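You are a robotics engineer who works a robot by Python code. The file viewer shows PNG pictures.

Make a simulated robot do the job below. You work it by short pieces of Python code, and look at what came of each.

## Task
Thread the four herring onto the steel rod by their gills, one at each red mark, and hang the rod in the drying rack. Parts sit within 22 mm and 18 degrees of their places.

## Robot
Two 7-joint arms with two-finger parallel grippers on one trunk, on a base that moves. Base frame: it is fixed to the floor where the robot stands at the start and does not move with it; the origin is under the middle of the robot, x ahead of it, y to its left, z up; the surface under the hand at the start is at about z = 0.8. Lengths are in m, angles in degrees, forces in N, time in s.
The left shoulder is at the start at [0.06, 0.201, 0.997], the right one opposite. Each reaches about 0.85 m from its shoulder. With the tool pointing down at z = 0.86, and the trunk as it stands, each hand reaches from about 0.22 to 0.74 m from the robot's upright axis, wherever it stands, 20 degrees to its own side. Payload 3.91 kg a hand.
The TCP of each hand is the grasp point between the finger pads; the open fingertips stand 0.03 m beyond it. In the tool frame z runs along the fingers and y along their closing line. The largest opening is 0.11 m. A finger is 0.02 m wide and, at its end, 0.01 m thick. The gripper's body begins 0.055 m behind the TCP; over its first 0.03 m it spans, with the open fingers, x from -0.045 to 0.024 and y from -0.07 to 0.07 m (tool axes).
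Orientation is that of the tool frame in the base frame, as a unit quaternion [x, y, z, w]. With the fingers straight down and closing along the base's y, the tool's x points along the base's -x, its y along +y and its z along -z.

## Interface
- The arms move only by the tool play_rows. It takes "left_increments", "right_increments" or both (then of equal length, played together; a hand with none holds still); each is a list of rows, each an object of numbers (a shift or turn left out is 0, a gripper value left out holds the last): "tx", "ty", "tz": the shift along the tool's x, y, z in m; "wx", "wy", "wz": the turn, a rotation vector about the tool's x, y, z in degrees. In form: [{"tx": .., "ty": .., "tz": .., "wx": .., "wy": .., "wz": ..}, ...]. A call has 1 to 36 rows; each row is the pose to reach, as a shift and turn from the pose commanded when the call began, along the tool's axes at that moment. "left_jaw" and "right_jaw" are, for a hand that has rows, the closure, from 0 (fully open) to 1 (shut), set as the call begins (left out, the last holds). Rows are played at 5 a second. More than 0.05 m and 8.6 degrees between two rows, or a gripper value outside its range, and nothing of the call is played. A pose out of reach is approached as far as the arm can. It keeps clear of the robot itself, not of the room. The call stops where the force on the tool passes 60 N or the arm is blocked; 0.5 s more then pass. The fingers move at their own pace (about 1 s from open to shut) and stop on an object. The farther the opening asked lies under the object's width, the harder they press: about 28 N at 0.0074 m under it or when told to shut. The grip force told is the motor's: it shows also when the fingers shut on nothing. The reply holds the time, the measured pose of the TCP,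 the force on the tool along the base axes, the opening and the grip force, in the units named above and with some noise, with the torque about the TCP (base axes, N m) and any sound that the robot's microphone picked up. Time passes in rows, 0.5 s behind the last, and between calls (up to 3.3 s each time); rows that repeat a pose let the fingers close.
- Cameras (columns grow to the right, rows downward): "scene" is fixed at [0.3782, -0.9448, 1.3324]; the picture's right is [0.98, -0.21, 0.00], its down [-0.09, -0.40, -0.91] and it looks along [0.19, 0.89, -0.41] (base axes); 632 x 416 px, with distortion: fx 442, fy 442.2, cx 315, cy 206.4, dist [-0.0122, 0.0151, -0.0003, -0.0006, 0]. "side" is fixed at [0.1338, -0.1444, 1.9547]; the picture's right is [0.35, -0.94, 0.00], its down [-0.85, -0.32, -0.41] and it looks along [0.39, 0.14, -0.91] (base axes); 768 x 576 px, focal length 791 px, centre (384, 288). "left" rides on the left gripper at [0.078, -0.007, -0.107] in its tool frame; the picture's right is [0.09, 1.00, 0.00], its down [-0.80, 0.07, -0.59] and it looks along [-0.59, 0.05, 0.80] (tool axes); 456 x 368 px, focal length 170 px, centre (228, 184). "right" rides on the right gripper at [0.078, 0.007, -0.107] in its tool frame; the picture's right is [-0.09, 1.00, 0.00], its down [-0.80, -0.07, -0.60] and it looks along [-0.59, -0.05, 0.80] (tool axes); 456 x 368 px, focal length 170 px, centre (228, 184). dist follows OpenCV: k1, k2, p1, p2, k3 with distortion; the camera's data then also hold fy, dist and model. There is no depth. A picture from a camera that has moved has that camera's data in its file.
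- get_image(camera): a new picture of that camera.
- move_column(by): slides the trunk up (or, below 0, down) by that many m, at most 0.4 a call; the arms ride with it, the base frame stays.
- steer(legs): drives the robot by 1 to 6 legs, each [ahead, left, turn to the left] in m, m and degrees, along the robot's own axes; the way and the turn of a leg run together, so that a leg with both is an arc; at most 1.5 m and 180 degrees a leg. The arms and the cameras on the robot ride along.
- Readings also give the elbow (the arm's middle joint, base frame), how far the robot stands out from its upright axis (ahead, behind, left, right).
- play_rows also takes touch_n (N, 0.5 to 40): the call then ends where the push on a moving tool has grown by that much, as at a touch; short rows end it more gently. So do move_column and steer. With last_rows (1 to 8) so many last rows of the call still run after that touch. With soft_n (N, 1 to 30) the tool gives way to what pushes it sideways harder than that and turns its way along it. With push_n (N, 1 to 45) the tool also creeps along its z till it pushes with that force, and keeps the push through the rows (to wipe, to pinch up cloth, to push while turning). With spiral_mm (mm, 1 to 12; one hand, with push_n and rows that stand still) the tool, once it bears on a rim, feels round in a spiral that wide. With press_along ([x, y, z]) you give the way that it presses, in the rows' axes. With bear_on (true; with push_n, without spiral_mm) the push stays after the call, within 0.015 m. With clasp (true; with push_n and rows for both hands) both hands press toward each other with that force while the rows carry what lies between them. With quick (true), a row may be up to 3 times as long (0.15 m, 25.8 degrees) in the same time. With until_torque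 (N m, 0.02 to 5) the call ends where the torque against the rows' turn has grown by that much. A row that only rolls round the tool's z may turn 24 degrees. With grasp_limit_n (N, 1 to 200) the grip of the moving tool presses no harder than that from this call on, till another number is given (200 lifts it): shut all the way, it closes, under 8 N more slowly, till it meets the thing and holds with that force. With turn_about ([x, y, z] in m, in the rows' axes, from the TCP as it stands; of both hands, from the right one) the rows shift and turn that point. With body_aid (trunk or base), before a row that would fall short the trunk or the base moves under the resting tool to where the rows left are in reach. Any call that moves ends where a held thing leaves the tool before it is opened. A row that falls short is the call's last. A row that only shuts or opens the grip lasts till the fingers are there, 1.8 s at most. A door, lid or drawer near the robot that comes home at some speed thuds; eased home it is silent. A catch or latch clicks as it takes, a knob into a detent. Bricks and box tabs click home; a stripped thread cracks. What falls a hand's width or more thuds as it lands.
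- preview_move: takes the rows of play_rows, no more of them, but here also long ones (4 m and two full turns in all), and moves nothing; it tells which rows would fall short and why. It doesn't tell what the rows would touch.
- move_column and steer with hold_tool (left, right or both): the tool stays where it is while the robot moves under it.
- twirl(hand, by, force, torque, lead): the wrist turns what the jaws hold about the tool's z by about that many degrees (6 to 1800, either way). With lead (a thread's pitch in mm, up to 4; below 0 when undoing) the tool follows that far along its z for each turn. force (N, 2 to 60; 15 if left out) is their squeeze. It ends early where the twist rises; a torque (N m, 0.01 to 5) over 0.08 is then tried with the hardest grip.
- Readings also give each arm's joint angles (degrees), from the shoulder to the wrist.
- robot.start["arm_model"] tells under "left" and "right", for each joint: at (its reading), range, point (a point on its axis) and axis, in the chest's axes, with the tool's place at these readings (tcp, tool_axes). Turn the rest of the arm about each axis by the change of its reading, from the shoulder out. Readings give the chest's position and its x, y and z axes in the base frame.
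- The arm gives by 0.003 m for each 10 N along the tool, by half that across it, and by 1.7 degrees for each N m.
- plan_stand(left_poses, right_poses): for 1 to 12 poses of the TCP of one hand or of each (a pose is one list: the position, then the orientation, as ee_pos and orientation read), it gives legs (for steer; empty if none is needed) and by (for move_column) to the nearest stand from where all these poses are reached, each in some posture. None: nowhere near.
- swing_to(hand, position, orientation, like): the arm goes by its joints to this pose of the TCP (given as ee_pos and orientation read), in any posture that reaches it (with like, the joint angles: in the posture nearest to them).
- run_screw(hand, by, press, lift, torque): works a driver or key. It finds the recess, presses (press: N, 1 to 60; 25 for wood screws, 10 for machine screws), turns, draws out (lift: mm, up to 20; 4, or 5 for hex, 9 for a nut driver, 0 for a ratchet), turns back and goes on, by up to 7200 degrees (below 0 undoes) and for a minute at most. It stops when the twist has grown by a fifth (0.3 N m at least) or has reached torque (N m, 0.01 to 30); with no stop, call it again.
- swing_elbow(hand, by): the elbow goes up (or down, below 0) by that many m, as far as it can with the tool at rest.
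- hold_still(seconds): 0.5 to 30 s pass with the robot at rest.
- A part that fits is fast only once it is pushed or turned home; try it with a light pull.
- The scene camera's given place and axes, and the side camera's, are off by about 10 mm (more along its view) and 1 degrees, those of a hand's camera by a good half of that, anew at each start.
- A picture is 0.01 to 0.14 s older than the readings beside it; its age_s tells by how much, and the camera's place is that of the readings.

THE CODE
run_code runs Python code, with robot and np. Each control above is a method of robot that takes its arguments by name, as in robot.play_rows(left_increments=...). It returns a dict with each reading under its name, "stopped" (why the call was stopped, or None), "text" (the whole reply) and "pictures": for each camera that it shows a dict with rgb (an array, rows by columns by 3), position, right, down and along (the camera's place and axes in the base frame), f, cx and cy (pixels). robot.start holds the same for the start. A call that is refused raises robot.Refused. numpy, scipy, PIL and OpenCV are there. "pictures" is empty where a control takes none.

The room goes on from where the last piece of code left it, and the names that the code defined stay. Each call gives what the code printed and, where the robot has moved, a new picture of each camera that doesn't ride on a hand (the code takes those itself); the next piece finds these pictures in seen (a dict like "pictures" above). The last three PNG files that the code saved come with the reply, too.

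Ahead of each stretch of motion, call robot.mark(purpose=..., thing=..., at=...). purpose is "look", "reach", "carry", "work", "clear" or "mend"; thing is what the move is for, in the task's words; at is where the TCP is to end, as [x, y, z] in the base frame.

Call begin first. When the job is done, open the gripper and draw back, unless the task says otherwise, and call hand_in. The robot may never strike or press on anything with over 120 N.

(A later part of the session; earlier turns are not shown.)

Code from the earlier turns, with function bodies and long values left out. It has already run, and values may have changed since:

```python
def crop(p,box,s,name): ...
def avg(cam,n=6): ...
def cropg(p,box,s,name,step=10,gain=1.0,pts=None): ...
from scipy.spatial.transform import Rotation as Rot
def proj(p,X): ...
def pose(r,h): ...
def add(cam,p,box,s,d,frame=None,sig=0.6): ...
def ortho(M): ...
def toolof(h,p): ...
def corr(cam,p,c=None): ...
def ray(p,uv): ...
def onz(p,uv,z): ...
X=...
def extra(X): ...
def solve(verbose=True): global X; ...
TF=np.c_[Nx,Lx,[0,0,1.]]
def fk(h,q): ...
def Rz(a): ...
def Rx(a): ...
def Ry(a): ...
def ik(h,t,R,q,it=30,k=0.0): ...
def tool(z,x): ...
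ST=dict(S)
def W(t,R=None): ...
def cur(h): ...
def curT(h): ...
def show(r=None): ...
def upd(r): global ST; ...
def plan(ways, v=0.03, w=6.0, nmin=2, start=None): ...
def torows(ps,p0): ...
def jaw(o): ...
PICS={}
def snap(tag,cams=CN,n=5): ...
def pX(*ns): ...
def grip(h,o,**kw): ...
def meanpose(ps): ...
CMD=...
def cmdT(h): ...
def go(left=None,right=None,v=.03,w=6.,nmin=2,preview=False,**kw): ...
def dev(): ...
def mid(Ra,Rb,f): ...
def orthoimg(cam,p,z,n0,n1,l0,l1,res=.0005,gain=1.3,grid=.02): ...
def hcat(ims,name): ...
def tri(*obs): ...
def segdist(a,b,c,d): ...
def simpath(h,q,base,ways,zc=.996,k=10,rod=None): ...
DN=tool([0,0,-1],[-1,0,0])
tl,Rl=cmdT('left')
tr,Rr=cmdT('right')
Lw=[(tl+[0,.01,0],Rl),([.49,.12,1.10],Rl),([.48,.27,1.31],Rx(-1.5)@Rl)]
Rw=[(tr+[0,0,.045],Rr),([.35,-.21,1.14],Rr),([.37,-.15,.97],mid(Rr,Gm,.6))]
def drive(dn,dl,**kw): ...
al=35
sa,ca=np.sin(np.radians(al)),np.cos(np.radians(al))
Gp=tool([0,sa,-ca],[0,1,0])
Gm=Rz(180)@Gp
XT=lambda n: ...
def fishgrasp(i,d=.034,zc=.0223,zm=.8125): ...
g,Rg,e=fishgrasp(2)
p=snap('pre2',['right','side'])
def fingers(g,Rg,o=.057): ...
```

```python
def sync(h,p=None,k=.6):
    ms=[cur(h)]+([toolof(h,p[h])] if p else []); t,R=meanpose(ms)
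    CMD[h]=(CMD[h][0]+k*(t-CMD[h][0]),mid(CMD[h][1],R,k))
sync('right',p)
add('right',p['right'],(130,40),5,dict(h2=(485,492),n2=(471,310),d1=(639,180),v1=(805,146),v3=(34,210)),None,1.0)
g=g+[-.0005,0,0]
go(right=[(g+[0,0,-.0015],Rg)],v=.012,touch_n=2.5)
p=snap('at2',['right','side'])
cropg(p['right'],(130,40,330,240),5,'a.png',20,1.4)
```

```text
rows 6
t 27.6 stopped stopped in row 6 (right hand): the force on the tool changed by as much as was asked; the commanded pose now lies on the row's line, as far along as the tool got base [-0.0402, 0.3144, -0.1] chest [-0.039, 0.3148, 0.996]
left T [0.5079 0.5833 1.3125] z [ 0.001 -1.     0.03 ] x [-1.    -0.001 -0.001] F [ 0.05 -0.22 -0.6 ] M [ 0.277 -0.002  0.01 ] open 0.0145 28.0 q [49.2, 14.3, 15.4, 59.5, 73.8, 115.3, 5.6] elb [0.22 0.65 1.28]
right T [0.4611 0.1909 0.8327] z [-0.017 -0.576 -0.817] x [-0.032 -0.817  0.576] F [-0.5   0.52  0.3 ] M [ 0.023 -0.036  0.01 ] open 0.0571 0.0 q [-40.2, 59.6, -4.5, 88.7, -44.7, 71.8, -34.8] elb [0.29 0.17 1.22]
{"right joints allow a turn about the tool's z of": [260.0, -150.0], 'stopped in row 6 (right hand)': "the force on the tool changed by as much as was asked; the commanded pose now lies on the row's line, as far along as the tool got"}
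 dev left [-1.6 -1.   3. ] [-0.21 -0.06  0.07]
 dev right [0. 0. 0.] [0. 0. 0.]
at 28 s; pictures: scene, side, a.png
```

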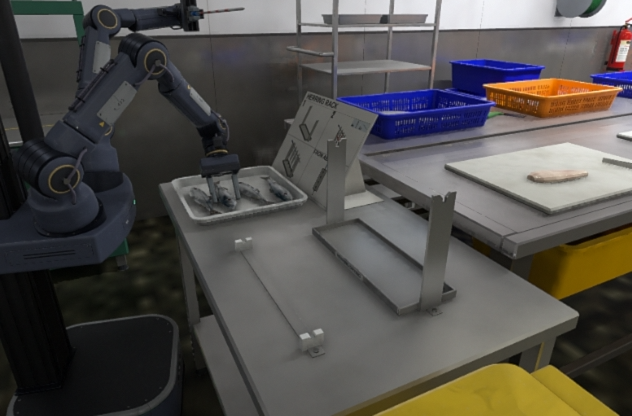

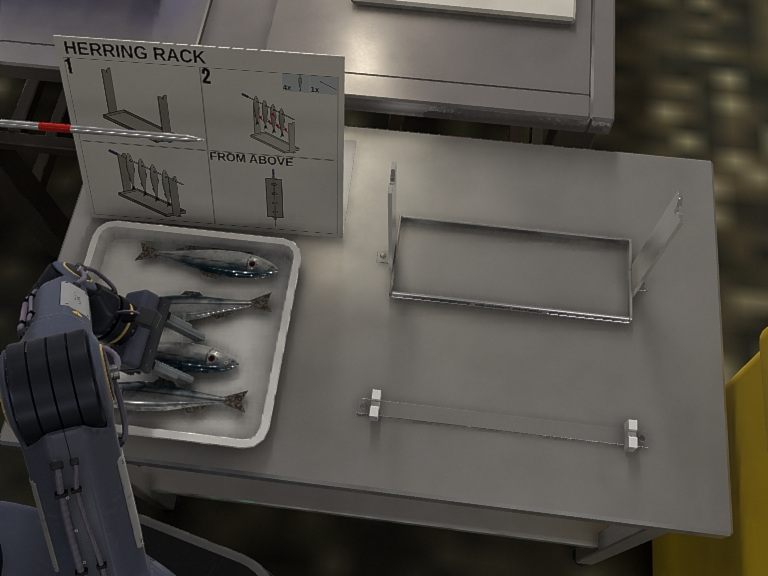

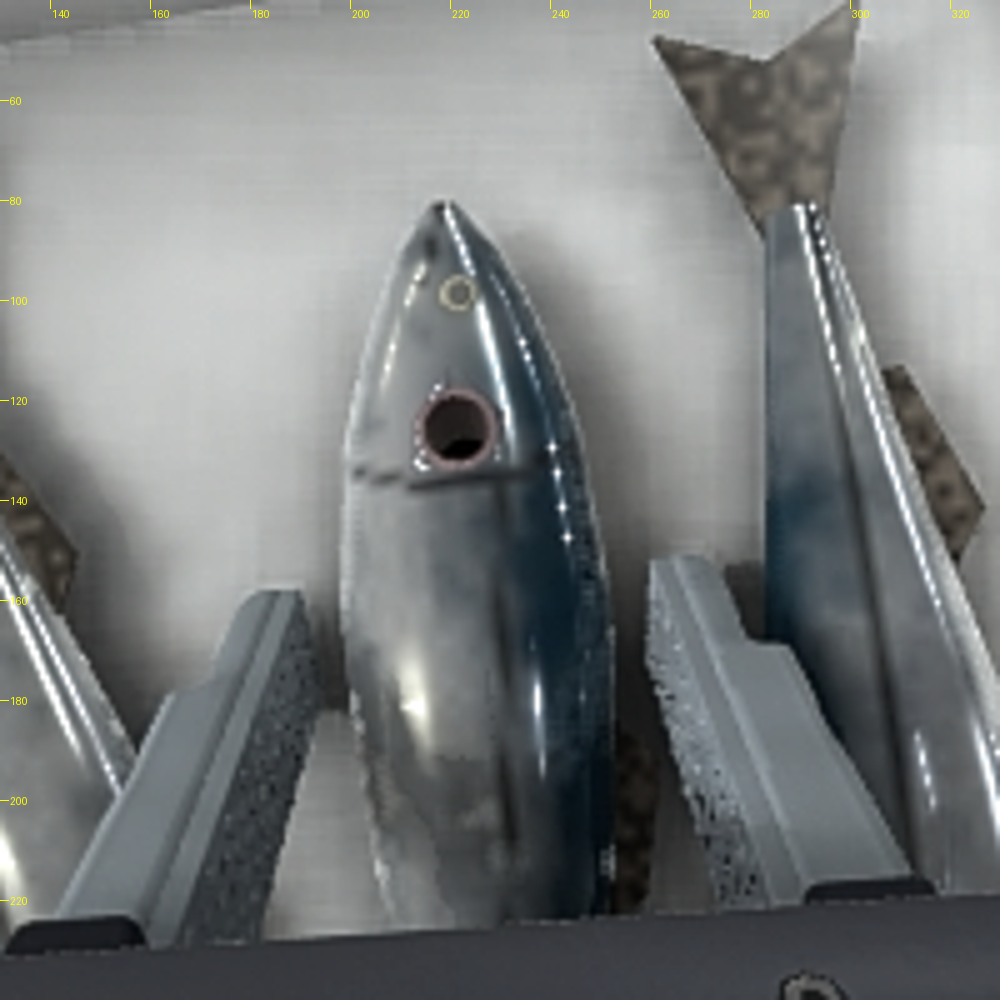

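```python
sync('right',p,.5)
add('right',p['right'],(130,40),5,dict(h2=(455,428),n2=(443,201),d1=(652,35)),None,1.0)
solve(False); pX('h2','n2','d1','tnl')
grip('right',0,grasp_limit_n=18); dev()
p=snap('grip2',['right','side'])
cropg(p['right'],(130,40,330,240),5,'a.png',20,1.4,proj(corr('right',p['right']),np.vstack([X['h2'],X['n2']])))
cropg(p['side'],(0,100,240,170),6,'b.png',10,1.2)
```

```text
res side d1 [ 2.9672 -1.6541]
res right cnl [0.1349 1.6481]
res right cfl [ 2.1261 -0.0817]
res left cnl [-0.8308  1.679 ]
res right cfl [ 0.3145 -1.7321]
res left m1 [-0.5679  2.1311]
res left cnl [-1.7771  1.1108]
cost 74.44840540503503
scene [10.2027  6.7567  5.5967] [0.157  0.9243 0.5398] [2.0666 2.0692 2.0715] [0.114  0.1074 0.132 ]
side [ 6.9389  0.9116 17.9808] [-0.0565 -0.6776  0.6215] [2.4541 2.5614 1.5239] [0.1241 0.1149 0.0683]
left [-8.711   7.4814  9.7692] [ 0.2115 -0.6302 -0.1079] [0.4136 0.6232 0.6266] [0.0929 0.0593 0.0663]
right [ 0.6637 -2.1286  8.441 ] [-0.2556  0.4506  0.4353] [0.2371 0.7032 0.6346] [0.0945 0.0597 0.0676]
h2 [0.4603 0.1446 0.8252]
n2 [0.4588 0.1045 0.815 ]
d1 [0.4209 0.0837 0.8152]
tnl [0.3072 0.4376 0.7955]
t 28.9 stopped None base [-0.0402, 0.3144, -0.1] chest [-0.0392, 0.3148, 0.9962]
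left T [0.5076 0.5833 1.3127] z [ 0.001 -1.     0.03 ] x [-1.    -0.001 -0.004] F [-0.26  0.67 -1.9 ] M [0.289 0.006 0.   ] open 0.0145 27.8 q [49.2, 14.3, 15.4, 59.5, 73.8, 115.3, 5.5] elb [0.23 0.65 1.28]
right T [0.4609 0.1905 0.8338] z [-0.019 -0.573 -0.819] x [-0.03  -0.819  0.573] F [-1.41  0.12  0.9 ] M [ 0.043  0.011 -0.03 ] open 0.0436 15.5 q [-40.0, 59.6, -4.4, 88.4, -44.6, 71.8, -35.1] elb [0.29 0.17 1.22]
{'left_mean force': [0.0, -0.12, -1.13], 'right_mean force': [-0.25, -0.21, 0.13], "right joints allow a turn about the tool's z of": [260.0, -150.0]}
 dev left [-1.9 -0.9  3.2] [-0.23 -0.22  0.07]
 dev right [-0.3 -0.5  0.8] [0.21 0.16 0.06]
at 29 s; pictures: scene, side, a.png, b.png
```

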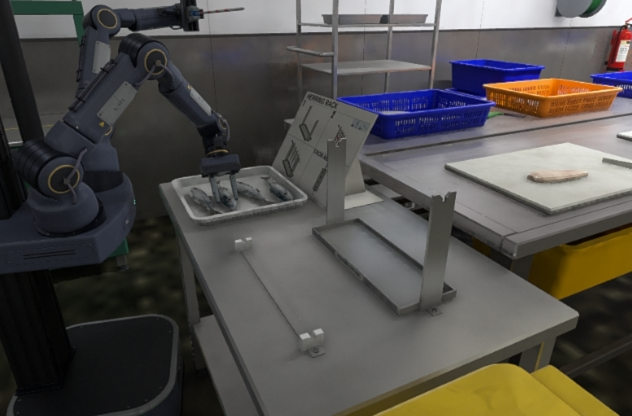

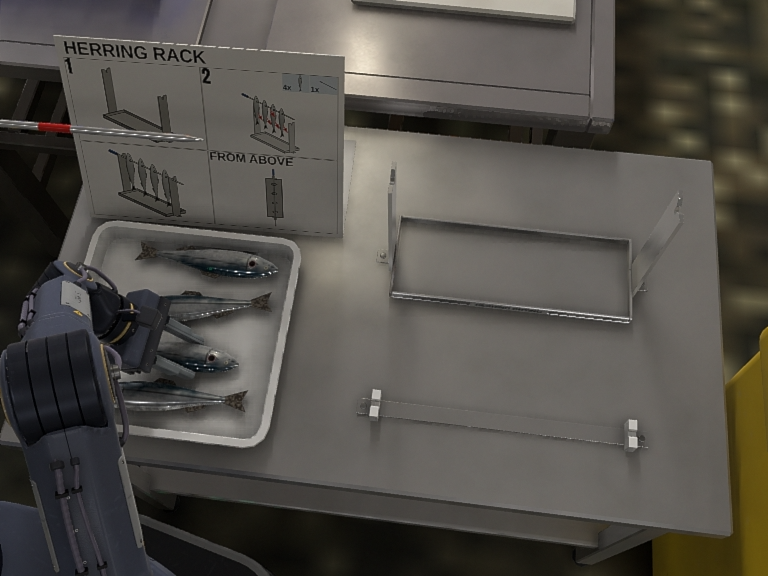

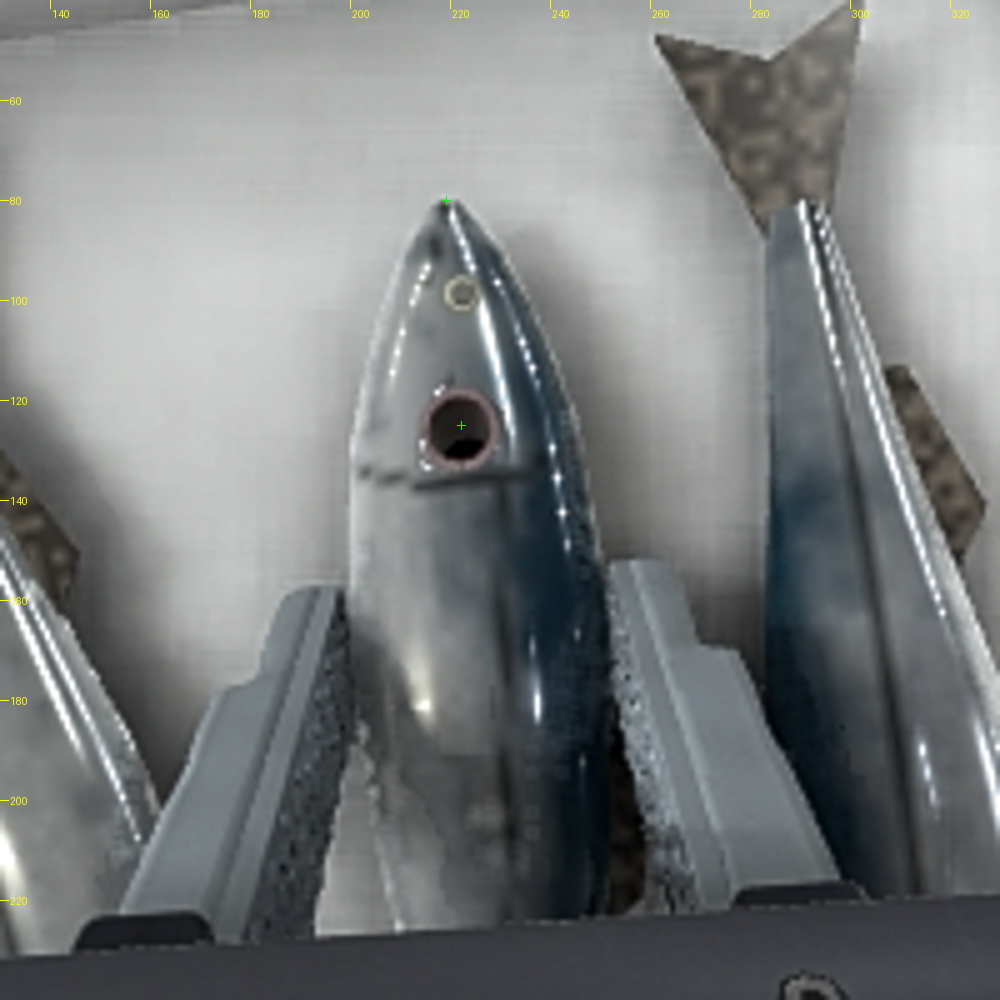

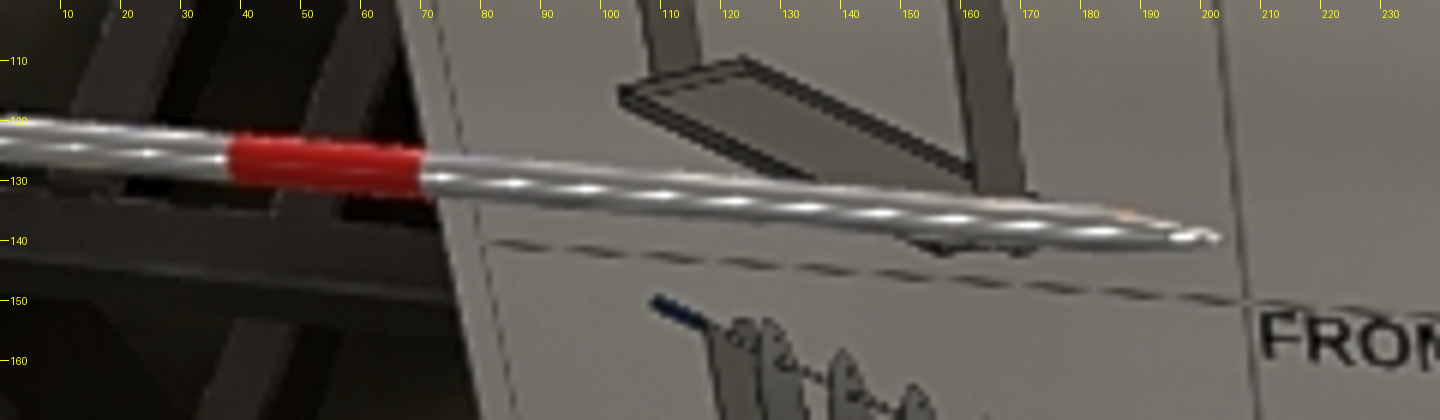

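```python
tg_,Rg_=meanpose([cur('right'),toolof('right',p['right']),CMD['right']])
HT0=Rg_.T@(X['h2']-tg_); NT0=Rg_.T@(X['n2']-tg_); AT0=Rg_.T@[0,0,-1.]; print(HT0,NT0,AT0)
FISH=dict(h=HT0+.0115*AT0,a=AT0,e=np.array([ca,0,sa]))
def thpose(c,a,beta):
    # tool pose (table frame) that puts the hole's middle at c, its axis along a, head up leaning by beta away from the robot
    R=tool(a,[np.sin(np.radians(beta)),0,np.cos(np.radians(beta))])@tool(FISH['a'],FISH['e']).T
    return np.array(c)-R@FISH['h'],R
p=snap('grip2')
hcat([cropg(p['scene'],(170,0,260,40),12,None,10,1.0)],'a.png')
tl,Rl=curT('left'); print(tl+Rl@[0,0,.528])
print(tri(('side',p['side'],(203.8,139.6)),('scene',p['scene'],(244.5,9))),tri(('side',p['side'],(54.2,127.7)),('scene',p['scene'],(228,10.5))))
tr,Rr=cmdT('right')
pre=thpose([.51,.01,1.26],[0,1,0],35)
ways=[(tr+[0,0,.06],Rr),([.46,.08,.96],DN),pre]
b1=(.031,.3157,-12.95)
simpath('right',ST['right_joint angles'],b1,[(str(i),*w) for i,w in enumerate(ways+[thpose([.51,.03,1.325],[0,1,0],35),thpose([.51,.4,1.32],[0,1,0],0)])],rod=(tl,tl+Rl@[0,0,.53]),k=1)
ps,_=plan({'right':[W(*w) for w in ways]},.03,7.6,start=CMD)
for t,R in ps['right'][::2]: print(TF.T@t,TF.T@(t+R@NT0),TF.T@(t+R@(FISH['h']-.19*FISH['e'])),TF.T@(t-.205*R[:,2]))
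go(right=ways,w=7.6,preview=True)
```

```text
[ 0.0329 -0.0004  0.0334] [ 0.0599 -0.0003  0.0648] [-0.5741  0.0025  0.8188]
[0.5082 0.0556 1.3287]
(array([0.5126, 0.0546, 1.3226]), [np.float64(0.7), np.float64(0.7)]) (array([0.5144, 0.2016, 1.3183]), [np.float64(1.0), np.float64(1.0)])
right 0        turn 0 err 0.000/0.000 cl 0.22 [-41.  54.  -4.  87. -43.  79. -39.] elbow [0.26 0.16 1.25] wrist [0.46 0.31 1.06]
right 1        turn 93 err 0.000/0.000 cl 0.17 [-28.  30. -16.  92. -13.  65.   7.] elbow [0.18 0.05 1.3 ] wrist [0.46 0.08 1.17]
right 2        turn 166 err 0.056/0.000 cl 0.14 [ 61.  52.  80.  83.  49.  65. 120.] elbow [ 0.11 -0.21  1.11] wrist [ 0.42 -0.18  1.13]
right 3        turn 0 err 0.000/0.000 cl 0.27 [ 57.  46.  83.  80.  53.  61. 125.] elbow [ 0.11 -0.19  1.14] wrist [ 0.42 -0.16  1.19]
right 4        turn 35 err 0.000/0.000 cl 0.17 [ 7. 73. 82. 78. 51. 37. 66.] elbow [ 0.34 -0.04  1.08] wrist [0.51 0.21 1.16]
[0.4612 0.1909 0.8386] [0.4584 0.1047 0.8201] [0.4668 0.3346 0.8181] [0.4647 0.309  1.0061]
[0.4612 0.1894 0.8726] [0.4567 0.1033 0.8536] [0.4699 0.333  0.8532] [0.466  0.3062 1.041 ]
[0.461  0.1781 0.9006] [0.4449 0.0946 0.877 ] [0.4921 0.3195 0.889 ] [0.4744 0.2853 1.0748]
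[0.4608 0.1605 0.9113] [0.428  0.0849 0.8798] [0.5244 0.2911 0.9137] [0.4836 0.25   1.0944]
[0.4607 0.1429 0.922 ] [0.4141 0.0793 0.8822] [0.5521 0.2544 0.9395] [0.4878 0.2123 1.113 ]
[0.4605 0.1252 0.9327] [0.4041 0.0772 0.8846] [0.5732 0.2106 0.9655] [0.4865 0.1737 1.1301]
[0.4603 0.1076 0.9433] [0.3987 0.0774 0.8878] [0.5865 0.1617 0.9907] [0.4799 0.1355 1.1455]
[0.4601 0.0901 0.9542] [0.3979 0.079  0.8926] [0.5912 0.11   1.0136] [0.4694 0.0992 1.1588]
[0.461  0.0769 0.9708] [0.3957 0.0835 0.9118] [0.5955 0.0661 1.0246] [0.4792 0.0643 1.1746]
[0.4631 0.0685 0.9936] [0.3907 0.0911 0.9484] [0.6014 0.0339 1.0211] [0.5118 0.026  1.1882]
[0.4652 0.0604 1.017 ] [0.3901 0.0975 0.9892] [0.6    0.0064 1.0137] [ 0.5401 -0.0144  1.1926]
[0.4673 0.0524 1.0405] [0.3945 0.1015 1.0318] [ 0.5906 -0.016   1.0055] [ 0.56   -0.0546  1.1888]
[0.4695 0.0443 1.0639] [0.4039 0.1024 1.0749] [ 0.5741 -0.0324  0.9986] [ 0.5702 -0.0925  1.1785]
[0.4716 0.0363 1.0873] [0.4177 0.0995 1.1172] [ 0.5516 -0.0422  0.995 ] [ 0.5702 -0.1262  1.1641]
[0.4737 0.0282 1.1107] [0.4352 0.0924 1.1574] [ 0.5249 -0.0453  0.9964] [ 0.5603 -0.1538  1.148 ]
[0.4759 0.0202 1.1341] [0.4553 0.0813 1.1944] [ 0.4958 -0.042   1.0044] [ 0.5411 -0.1742  1.1329]
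[0.478  0.0121 1.1575] [0.4768 0.0661 1.2274] [ 0.4665 -0.0331  1.02  ] [ 0.514  -0.1864  1.1213]
[0.4801 0.0041 1.181 ] [0.4986 0.0475 1.2556] [ 0.439  -0.0197  1.0437] [ 0.4812 -0.1902  1.1156]
[ 0.4822 -0.0039  1.2044] [0.5191 0.026  1.2788] [ 0.4153 -0.0033  1.0755] [ 0.4448 -0.1859  1.1177]
[ 0.4836 -0.0092  1.2197] [0.5313 0.011  1.2912] [0.4026 0.0084 1.1004] [ 0.4203 -0.1791  1.124 ]
rows 40
Traceback (most recent call last):
  File "code23", line 20, in <module>
    go(right=ways,w=7.6,preview=True)
    ~~^^^^^^^^^^^^^^^^^^^^^^^^^^^^^^^
  File "code12", line 11, in go
    r=robot.preview_move(**args); print(r['text']); return r
Refused: the rows must be a list of 1 to 36 entries
at 29 s; pictures: a.png
```

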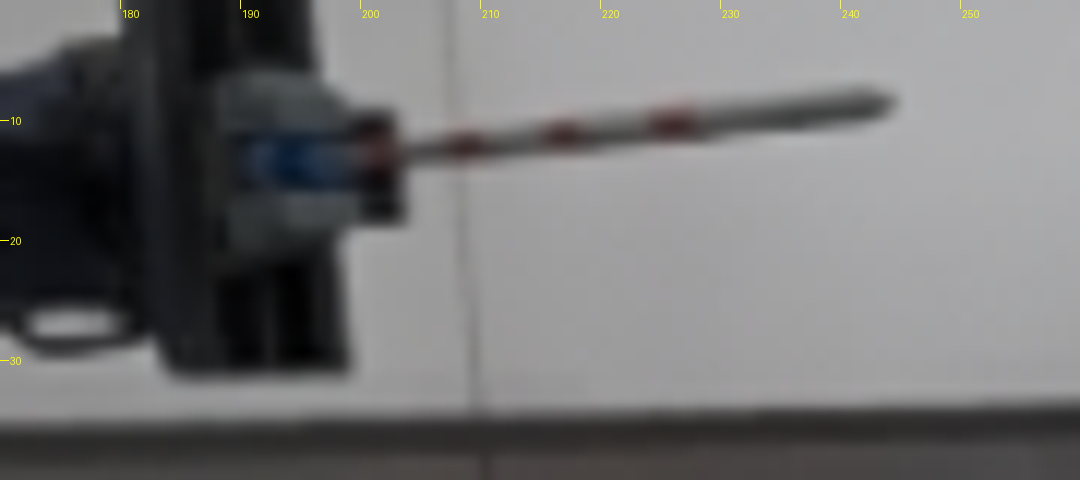

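```python
robot.mark(purpose='carry',thing='herring',at=list(W(thpose([.513,.47,1.315],[0,1,0],0)[0])))
go(right=[(tr+[0,0,.035],Rr),(tr+[0,-.015,.085],Rz(-8)@Rr)],v=.02)
p=snap('lift2',['right','scene'])
def showfish(p,name='a.png',extra=[]):
    t,R=toolof('right',p['right'])
    return cropg(p['right'],(130,40,330,240),5,name,20,1.3,proj(corr('right',p['right']),np.vstack([t+R@HT0,t+R@NT0]+[W(x) for x in extra])))
showfish(p)
tr,Rr=cmdT('right')
for beta,gam in[(0,20),(20,20),(20,5)]:
    pre=thpose([.513,.01,1.255],[0,1,0],beta)
    ways=[([.48,.09,1.0],Ry(-gam)@DN),([.49,.03,1.09],Rz(-gam)@Rx(10)@Gp),pre]
    simpath('right',ST['right_joint angles'],b1,[(str(i),*w) for i,w in enumerate(ways)],rod=(tl,tl+Rl@[0,0,.53]),k=0)
    try: go(right=ways,w=8.4,preview=True)
    except robot.Refused as e: print(e)
```

```text
rows 7
t 30.7 stopped None base [-0.0402, 0.3144, -0.1] chest [-0.039, 0.3147, 0.9961]
left T [0.5079 0.5833 1.3125] z [ 0.001 -1.     0.03 ] x [-1.    -0.001 -0.004] F [-0.24 -0.15 -1.9 ] M [ 0.279  0.008 -0.01 ] open 0.0145 27.7 q [49.2, 14.3, 15.4, 59.5, 73.8, 115.3, 5.5] elb [0.22 0.65 1.28]
right T [0.464  0.1733 0.9202] z [-0.103 -0.564 -0.819] x [-0.145 -0.806  0.573] F [-0.43 -0.11 -1.5 ] M [0.002 0.01  0.01 ] open 0.0434 15.7 q [-39.9, 51.2, -4.6, 83.8, -39.4, 84.1, -38.6] elb [0.26 0.15 1.25]
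{"right joints allow a turn about the tool's z of": [280.0, -150.0]}
 dev left [-1.6 -1.   3. ] [-0.23 -0.22  0.07]
 dev right [ 2.9 -2.7  2.2] [ 0.25  0.26 -0.16]
right 0        turn 94 err 0.000/0.000 cl 0.16 [-32.  20. -15. 100. -20.  47.  14.] elbow [0.13 0.03 1.32] wrist [0.41 0.09 1.19]
right 1        turn 122 err 0.000/0.000 cl 0.12 [-13.  24. -25.  77.  35.  82.  81.] elbow [0.15 0.   1.3 ] wrist [ 0.44 -0.11  1.23]
right 2        turn 82 err 0.000/0.000 cl 0.21 [ 17.  45.   7.  62.  94. 115.  83.] elbow [ 0.23 -0.09  1.2 ] wrist [ 0.51 -0.18  1.09]
rows 39
the rows must be a list of 1 to 36 entries
right 0        turn 94 err 0.000/0.000 cl 0.16 [-32.  20. -15. 100. -20.  47.  14.] elbow [0.13 0.03 1.32] wrist [0.41 0.09 1.19]
right 1        turn 122 err 0.000/0.000 cl 0.12 [-13.  24. -25.  77.  35.  82.  81.] elbow [0.15 0.   1.3 ] wrist [ 0.44 -0.11  1.23]
right 2        turn 81 err 0.000/0.000 cl 0.21 [ 13.  36.  -5.  76.  99. 111.  96.] elbow [ 0.2  -0.07  1.24] wrist [ 0.46 -0.18  1.1 ]
rows 39
the rows must be a list of 1 to 36 entries
right 0        turn 88 err 0.000/0.000 cl 0.13 [-30.  28. -15.  88. -14.  66.   9.] elbow [0.17 0.05 1.3 ] wrist [0.46 0.09 1.2 ]
right 1        turn 104 err 0.000/0.000 cl 0.11 [-11.  30. -24.  67.  35.  96.  72.] elbow [0.19 0.   1.28] wrist [ 0.48 -0.11  1.23]
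right 2        turn 81 err 0.000/0.000 cl 0.20 [ 13.  36.  -5.  76.  99. 111.  96.] elbow [ 0.2  -0.07  1.24] wrist [ 0.46 -0.18  1.1 ]
rows 36
right hand would fall short: row 29, 30, 31, 32, 33, 34, 35, 36 (row 29: joint 6 at its end (1 is at the shoulder); short by 0.013 m and 335.0 degrees; another posture of the arm reaches the last pose; with body_aid the robot looks for a place from which the rows are in reach)
at 31 s; pictures: scene, side, a.png
```

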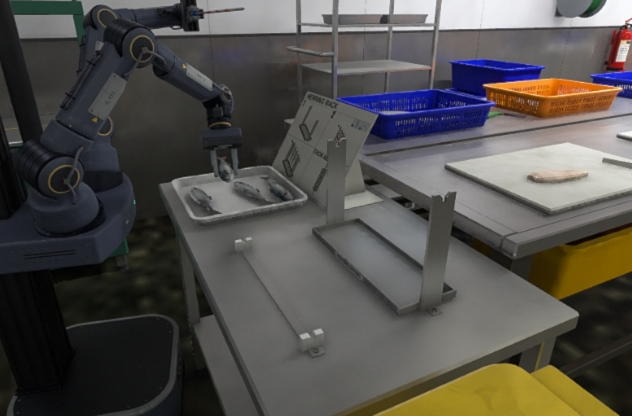

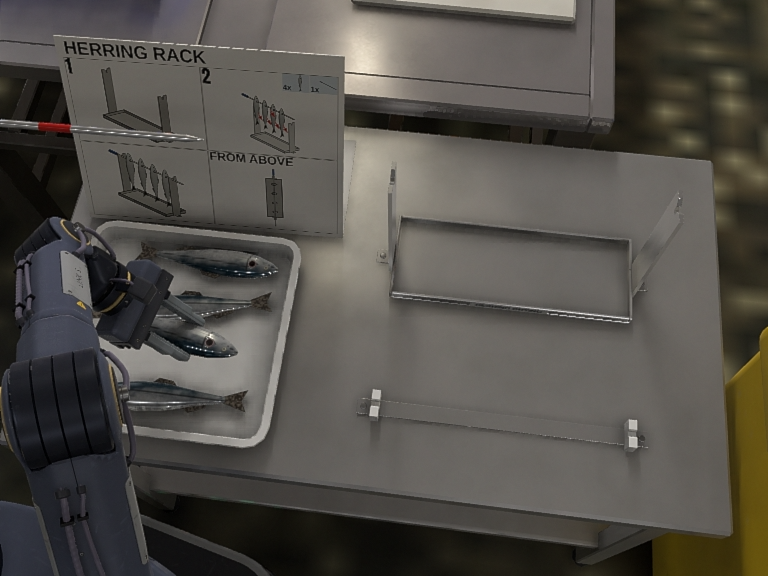

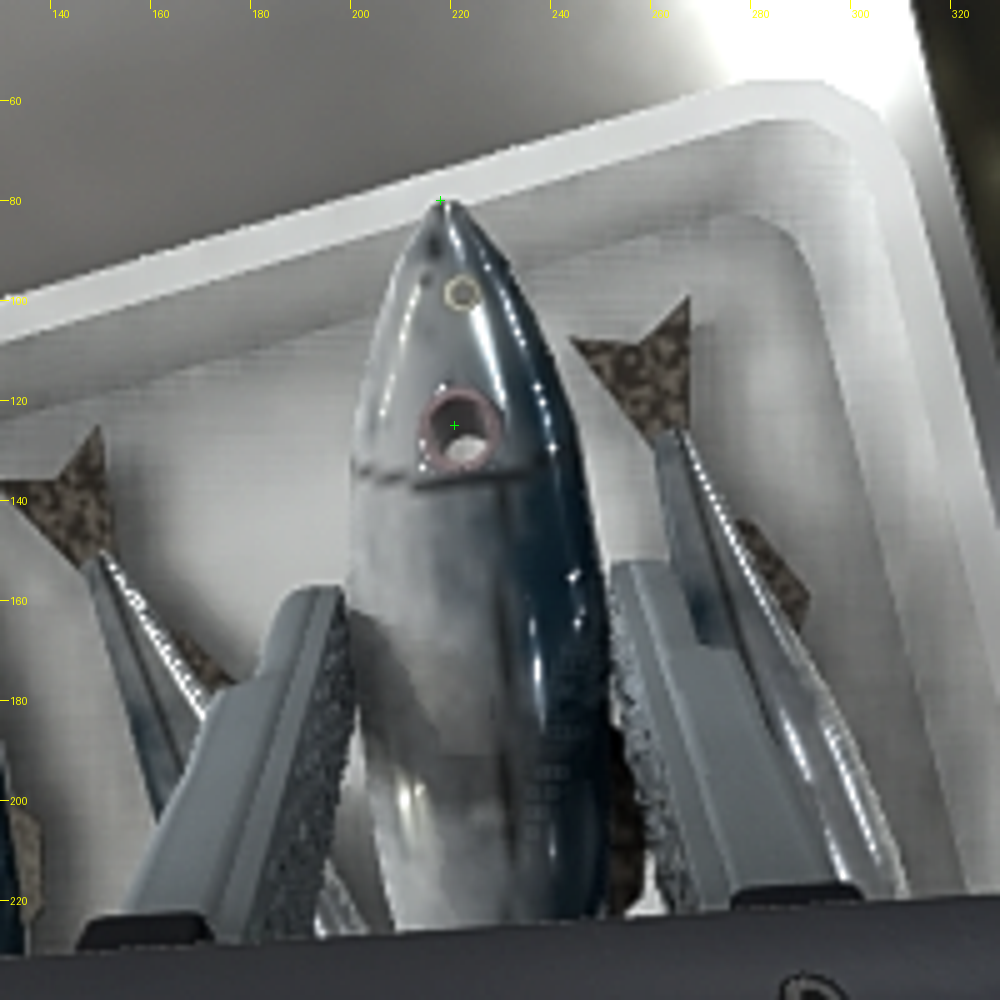

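```python
def torows(ps,p0):
    rows=[];prev=np.zeros(3)
    for t,R in ps:
        d=p0[1].T@(t-p0[0]); a=np.degrees(Rot.from_matrix(p0[1].T@R).as_rotvec()); n=np.linalg.norm(a)
        if n>1e-6:
            b=a*(n-360)/n
            if np.linalg.norm(b-prev)<np.linalg.norm(a-prev): a=b
        prev=a
        rows.append(dict(zip(['tx','ty','tz','wx','wy','wz'],map(float,np.r_[d,a]))))
    return rows
for beta,gam in[(0,0),(20,0),(30,0)]:
    pre=thpose([.513,.01,1.26],[0,1,0],beta)
    ways=[([.48,.07,.98],Ry(-gam)@DN),([.49,.01,1.10],Rz(-beta/2)@Rx(10)@Gp),pre]
    simpath('right',ST['right_joint angles'],b1,[(str(i),*w) for i,w in enumerate(ways)],rod=(tl,tl+Rl@[0,0,.53]),k=0)
    try: go(right=ways,w=8.4,preview=True)
    except robot.Refused as e: print(e)
```

```text
right 0        turn 86 err 0.000/0.000 cl 0.14 [-26.  31. -15.  86. -13.  69.   5.] elbow [0.19 0.04 1.29] wrist [0.48 0.07 1.19]
right 1        turn 98 err 0.000/0.000 cl 0.12 [ -8.  34. -24.  59.  35. 104.  69.] elbow [ 0.21 -0.01  1.27] wrist [ 0.49 -0.13  1.24]
right 2        turn 80 err 0.001/0.000 cl 0.21 [ 19.  45.  10.  62.  92. 113.  83.] elbow [ 0.23 -0.1   1.19] wrist [ 0.51 -0.18  1.1 ]
rows 35
every row is in reach
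right 0        turn 86 err 0.000/0.000 cl 0.14 [-26.  31. -15.  86. -13.  69.   5.] elbow [0.19 0.04 1.29] wrist [0.48 0.07 1.19]
right 1        turn 107 err 0.000/0.000 cl 0.12 [-10.  29. -25.  66.  36.  95.  75.] elbow [ 0.18 -0.    1.28] wrist [ 0.46 -0.13  1.24]
right 2        turn 81 err 0.000/0.000 cl 0.21 [ 13.  35.  -5.  76.  99. 111.  96.] elbow [ 0.2  -0.07  1.24] wrist [ 0.46 -0.18  1.11]
rows 36
every row is in reach
right 0        turn 86 err 0.000/0.000 cl 0.14 [-26.  31. -15.  86. -13.  69.   5.] elbow [0.19 0.04 1.29] wrist [0.48 0.07 1.19]
right 1        turn 112 err 0.000/0.000 cl 0.12 [-11.  27. -26.  70.  36.  91.  78.] elbow [ 0.17 -0.    1.29] wrist [ 0.45 -0.13  1.24]
right 2        turn 82 err 0.000/0.000 cl 0.22 [ 11.  31. -10.  81.  99. 108. 104.] elbow [ 0.18 -0.06  1.26] wrist [ 0.43 -0.18  1.12]
rows 37
the rows must be a list of 1 to 36 entries
at 31 s; pictures: scene, side
```

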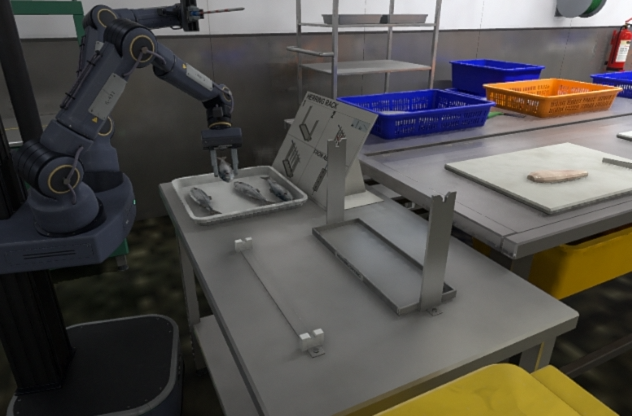

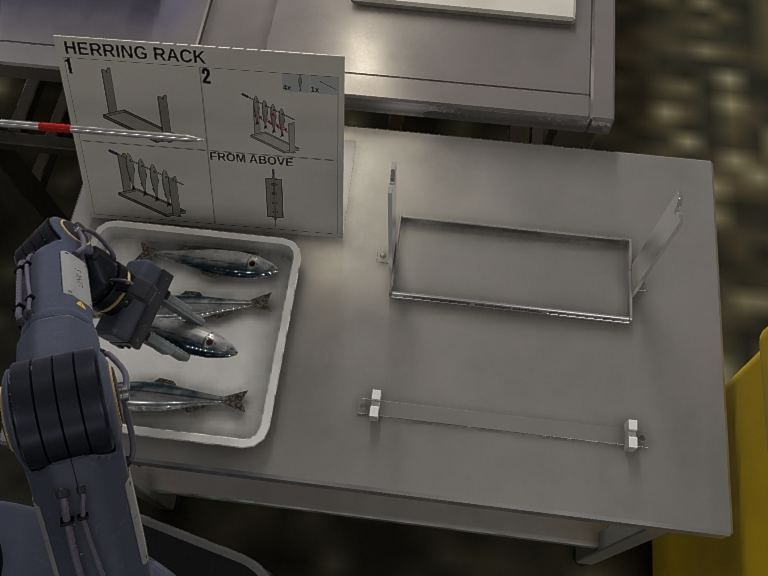

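```python
AX=np.array([.003,1,-.02]);AX/=np.linalg.norm(AX)
pre=thpose([.512,.025,1.25],AX,0)
go(right=[([.48,.07,.96],DN),([.49,.01,1.08],Rx(10)@Gp),pre],w=8.4)
p=snap('under2')
showfish(p,'a.png',[[.5126,.0546,1.3226]])
cropg(p['right'],(170,20,270,140),8,'a.png',10,1.0,proj(corr('right',p['right']),W([.5126,.0546,1.3226])))
t,R=cur('right'); Q=np.array([t+R@HT0,t+R@NT0,t+R@(HT0+.023*AT0),W([.5126,.0546,1.3226])])
hcat([cropg(p['left'],(210,55,290,125),9,None,10,1.2,proj(corr('left',p['left']),Q)),cropg(p['scene'],(210,0,290,70),9,None,10,1.2,proj(corr('scene',p['scene']),Q))],'b.png')
cropg(p['side'],(140,90,400,240),5,'c.png',10,1.2,proj(corr('side',p['side']),Q))
```

```text
rows 35
t 38.7 stopped None base [-0.0402, 0.3144, -0.1] chest [-0.0391, 0.3137, 0.9981]
left T [0.5077 0.5821 1.3109] z [ 0.001 -1.     0.027] x [-1.    -0.001 -0.001] F [-0.22 -0.05 -1.3 ] M [0.247 0.005 0.01 ] open 0.0145 27.6 q [49.3, 14.3, 15.3, 59.7, 73.7, 115.4, 5.3] elb [0.22 0.65 1.28]
right T [0.5129 0.0011 1.2041] z [0.002 0.829 0.559] x [ 0.003 -0.559  0.829] F [-0.47  0.62 -0.8 ] M [-0.053 -0.008 -0.03 ] open 0.0434 15.2 q [29.3, 47.1, 31.4, 64.9, 77.8, 104.1, 81.4] elb [ 0.21 -0.13  1.17]
{"right joints allow a turn about the tool's z of": [90.0, -260.0]}
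 dev left [-1.7 -2.2  1.4] [-0.05 -0.08  0.07]
 dev right [ 0.5 -3.  -0.1] [0.12 0.21 0.03]
at 39 s; pictures: scene, side, a.png, b.png, c.png
```

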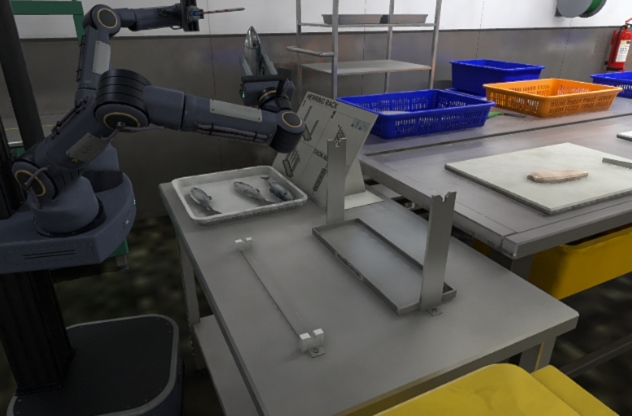

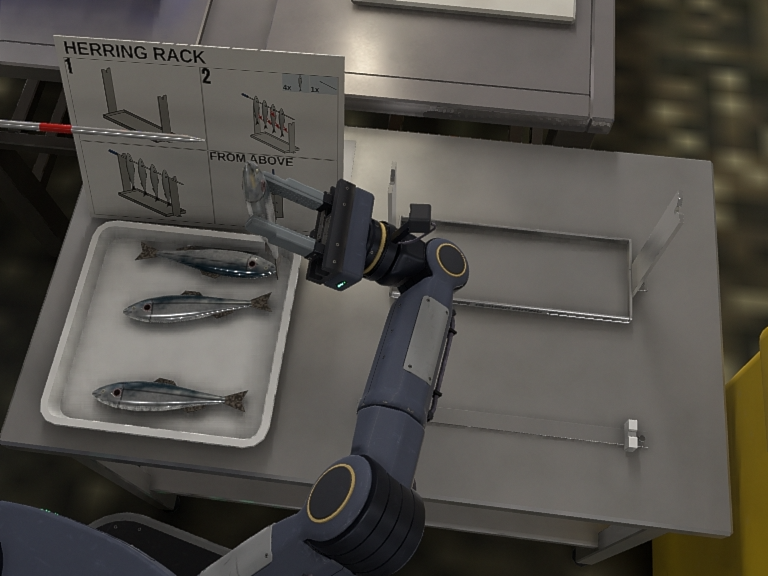

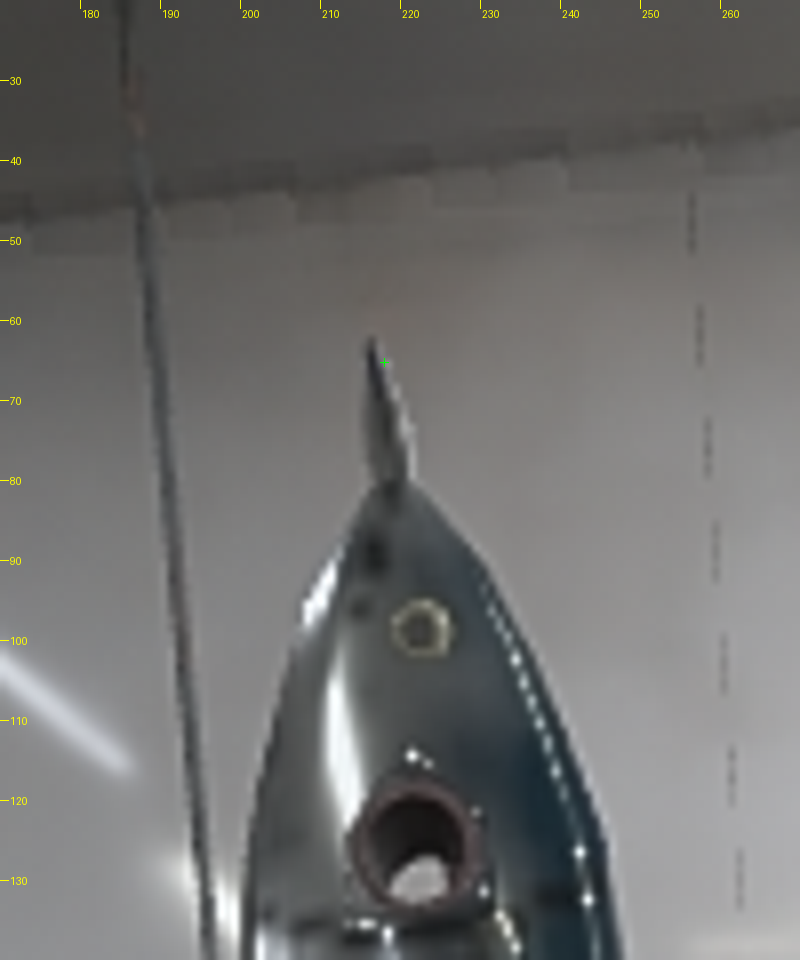

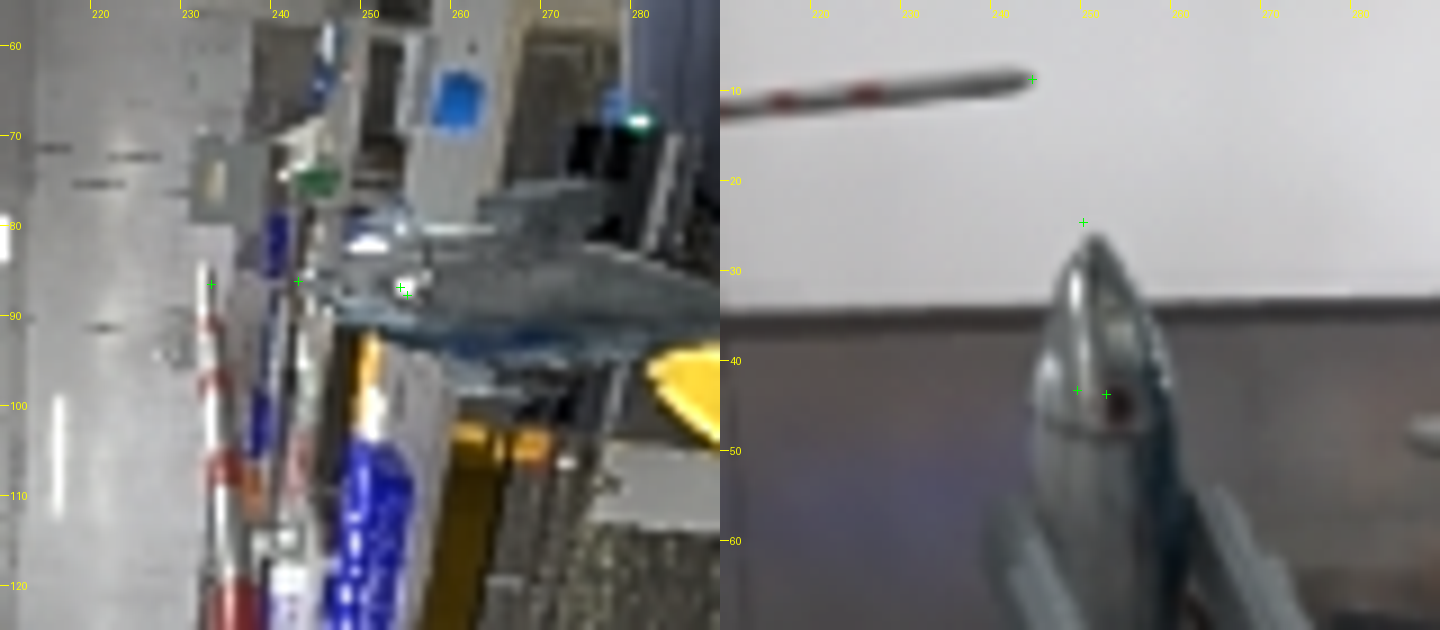

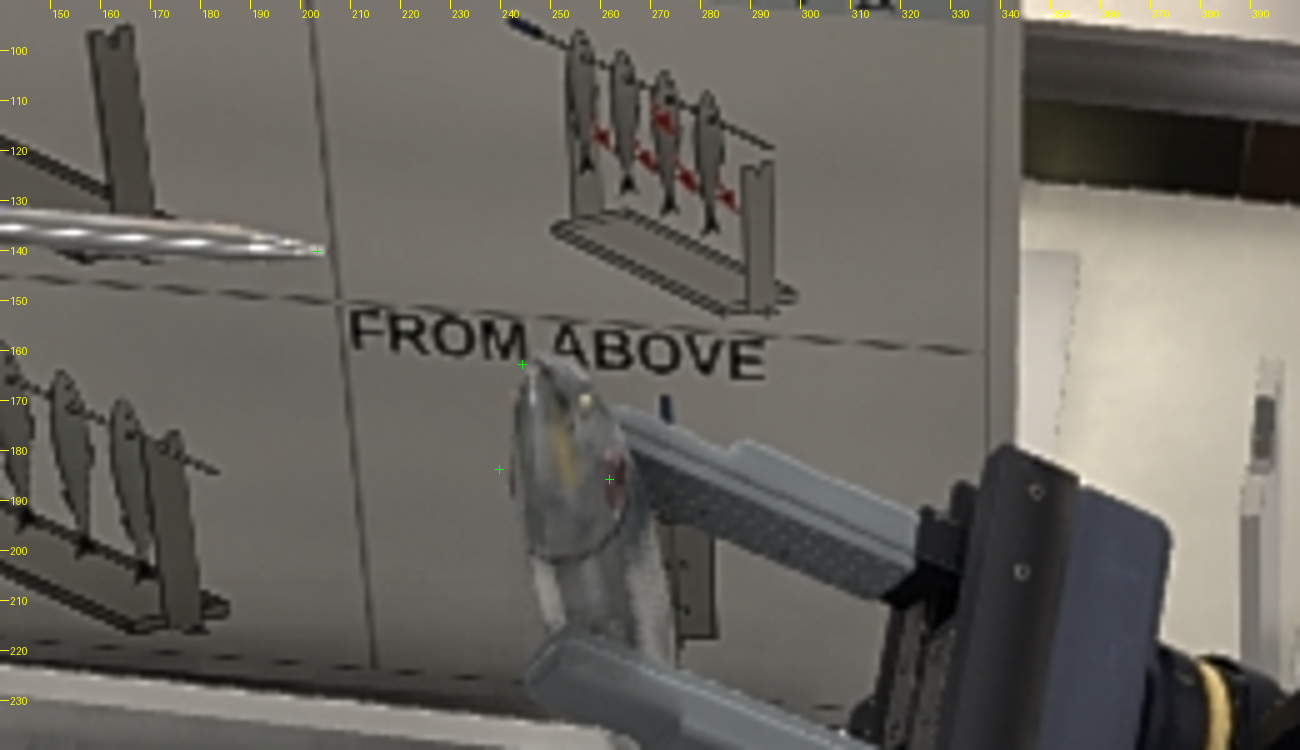

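```python
def holedepth():
    q=corr('right',PICS['grip2']['right']); return np.linalg.norm(X['h2']-q['position'])
HD=holedepth()
def reloff(p,tip_side,tip_scene,h_side,h_scene,tip_r,h_r,hd=None):
    a,ea=tri(('side',p['side'],tip_side),('scene',p['scene'],tip_scene)); b,eb=tri(('side',p['side'],h_side),('scene',p['scene'],h_scene))
    print('fixed: tip',a,ea,'hole',b,eb,'d',(a-b)*1000)
    q=corr('right',p['right']); o,d=ray(q,h_r); h=TF.T@(o+d*(hd or HD))
    o,d=ray(q,tip_r); o=TF.T@o;d=TF.T@d; t=o+d*(h[1]+(a-b)[1]-o[1])/d[1]
    print('hand: tip',t,'hole',h,'d',(t-h)*1000)
    return a-b,t-h
d1,d2=reloff(p,(205,140.3),(244.8,8.6),(263.2,186),(254.2,44.9),(216.6,61.8),(221.8,125.8))
print(tri(('side',p['side'],(247.5,162.5)),('scene',p['scene'],(251.6,25.7))))
def redc(p,box):
    a=p['rgb'][box[1]:box[3],box[0]:box[2]].astype(float); w=np.clip(a[...,0]-(a[...,1]+a[...,2])/2-8,0,None); w[w<.25*w.max()]=0
    yy,xx=np.mgrid[box[1]:box[3],box[0]:box[2]]; return np.array([(w*xx).sum(),(w*yy).sum()])/w.sum()+.5
print(tri(('side',p['side'],redc(p['side'],(30,115,80,140))),('scene',p['scene'],redc(p['scene'],(222,5,232,16)))))
print(tri(('left',p['left'],redc(p['left'],(231,117,240,130))),('scene',p['scene'],redc(p['scene'],(198,8,205,18)))))
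```

```text
fixed: tip [0.5123 0.053  1.3232] [np.float64(0.0), np.float64(0.0)] hole [0.5148 0.0097 1.2476] [np.float64(0.5), np.float64(0.5)] d [-2.4245 43.3252 75.5469]
hand: tip [0.5114 0.0561 1.3271] hole [0.5133 0.0127 1.2504] d [-1.9594 43.3252 76.6451]
(array([0.5148, 0.0191, 1.288 ]), [np.float64(0.1), np.float64(0.1)])
(array([0.5114, 0.1997, 1.3197]), [np.float64(1.3), np.float64(1.3)])
(array([0.5084, 0.4631, 1.3135]), [np.float64(1.5), np.float64(1.5)])
at 39 s; pictures: none, as the robot has not moved
```

```python
tr,Rr=cmdT('right')
go(right=[(tr+[-.0021,.016,.0765],Rr)],v=.02)
p=snap('line2')
def views(p,Q=None):
    f=lambda c:None if Q is None else proj(corr(c,p[c]),Q)
    hcat([cropg(p['right'],(190,90,255,155),9,None,10,1.3,f('right')),cropg(p['side'],(165,100,265,180),8,None,10,1.3,f('side'))],'a.png')
    hcat([cropg(p['left'],(210,60,270,115),12,None,10,1.2,f('left')),cropg(p['scene'],(220,0,280,50),12,None,10,1.2,f('scene'))],'b.png')
views(p)
```

```text
rows 7
t 40.4 stopped None base [-0.0402, 0.3144, -0.1] chest [-0.0391, 0.3138, 0.9981]
left T [0.5079 0.5821 1.3109] z [ 0.001 -1.     0.027] x [-1.    -0.001 -0.001] F [-0.12 -0.08 -1.6 ] M [ 0.303  0.023 -0.02 ] open 0.0145 28.0 q [49.3, 14.3, 15.3, 59.7, 73.7, 115.4, 5.3] elb [0.22 0.65 1.28]
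right T [0.5128 0.0163 1.283 ] z [0.002 0.829 0.559] x [ 0.003 -0.559  0.829] F [ 0.41  0.01 -1.4 ] M [-0.014 -0.017 -0.01 ] open 0.0434 15.0 q [26.0, 42.1, 34.0, 61.0, 81.4, 98.9, 89.5] elb [ 0.2  -0.11  1.2 ]
{"right joints allow a turn about the tool's z of": [80.0, -260.0]}
 dev left [-1.6 -2.1  1.4] [-0.05 -0.08  0.07]
 dev right [ 2.5 -3.8  2.3] [0.12 0.21 0.03]
at 40 s; pictures: scene, side, a.png, b.png
```

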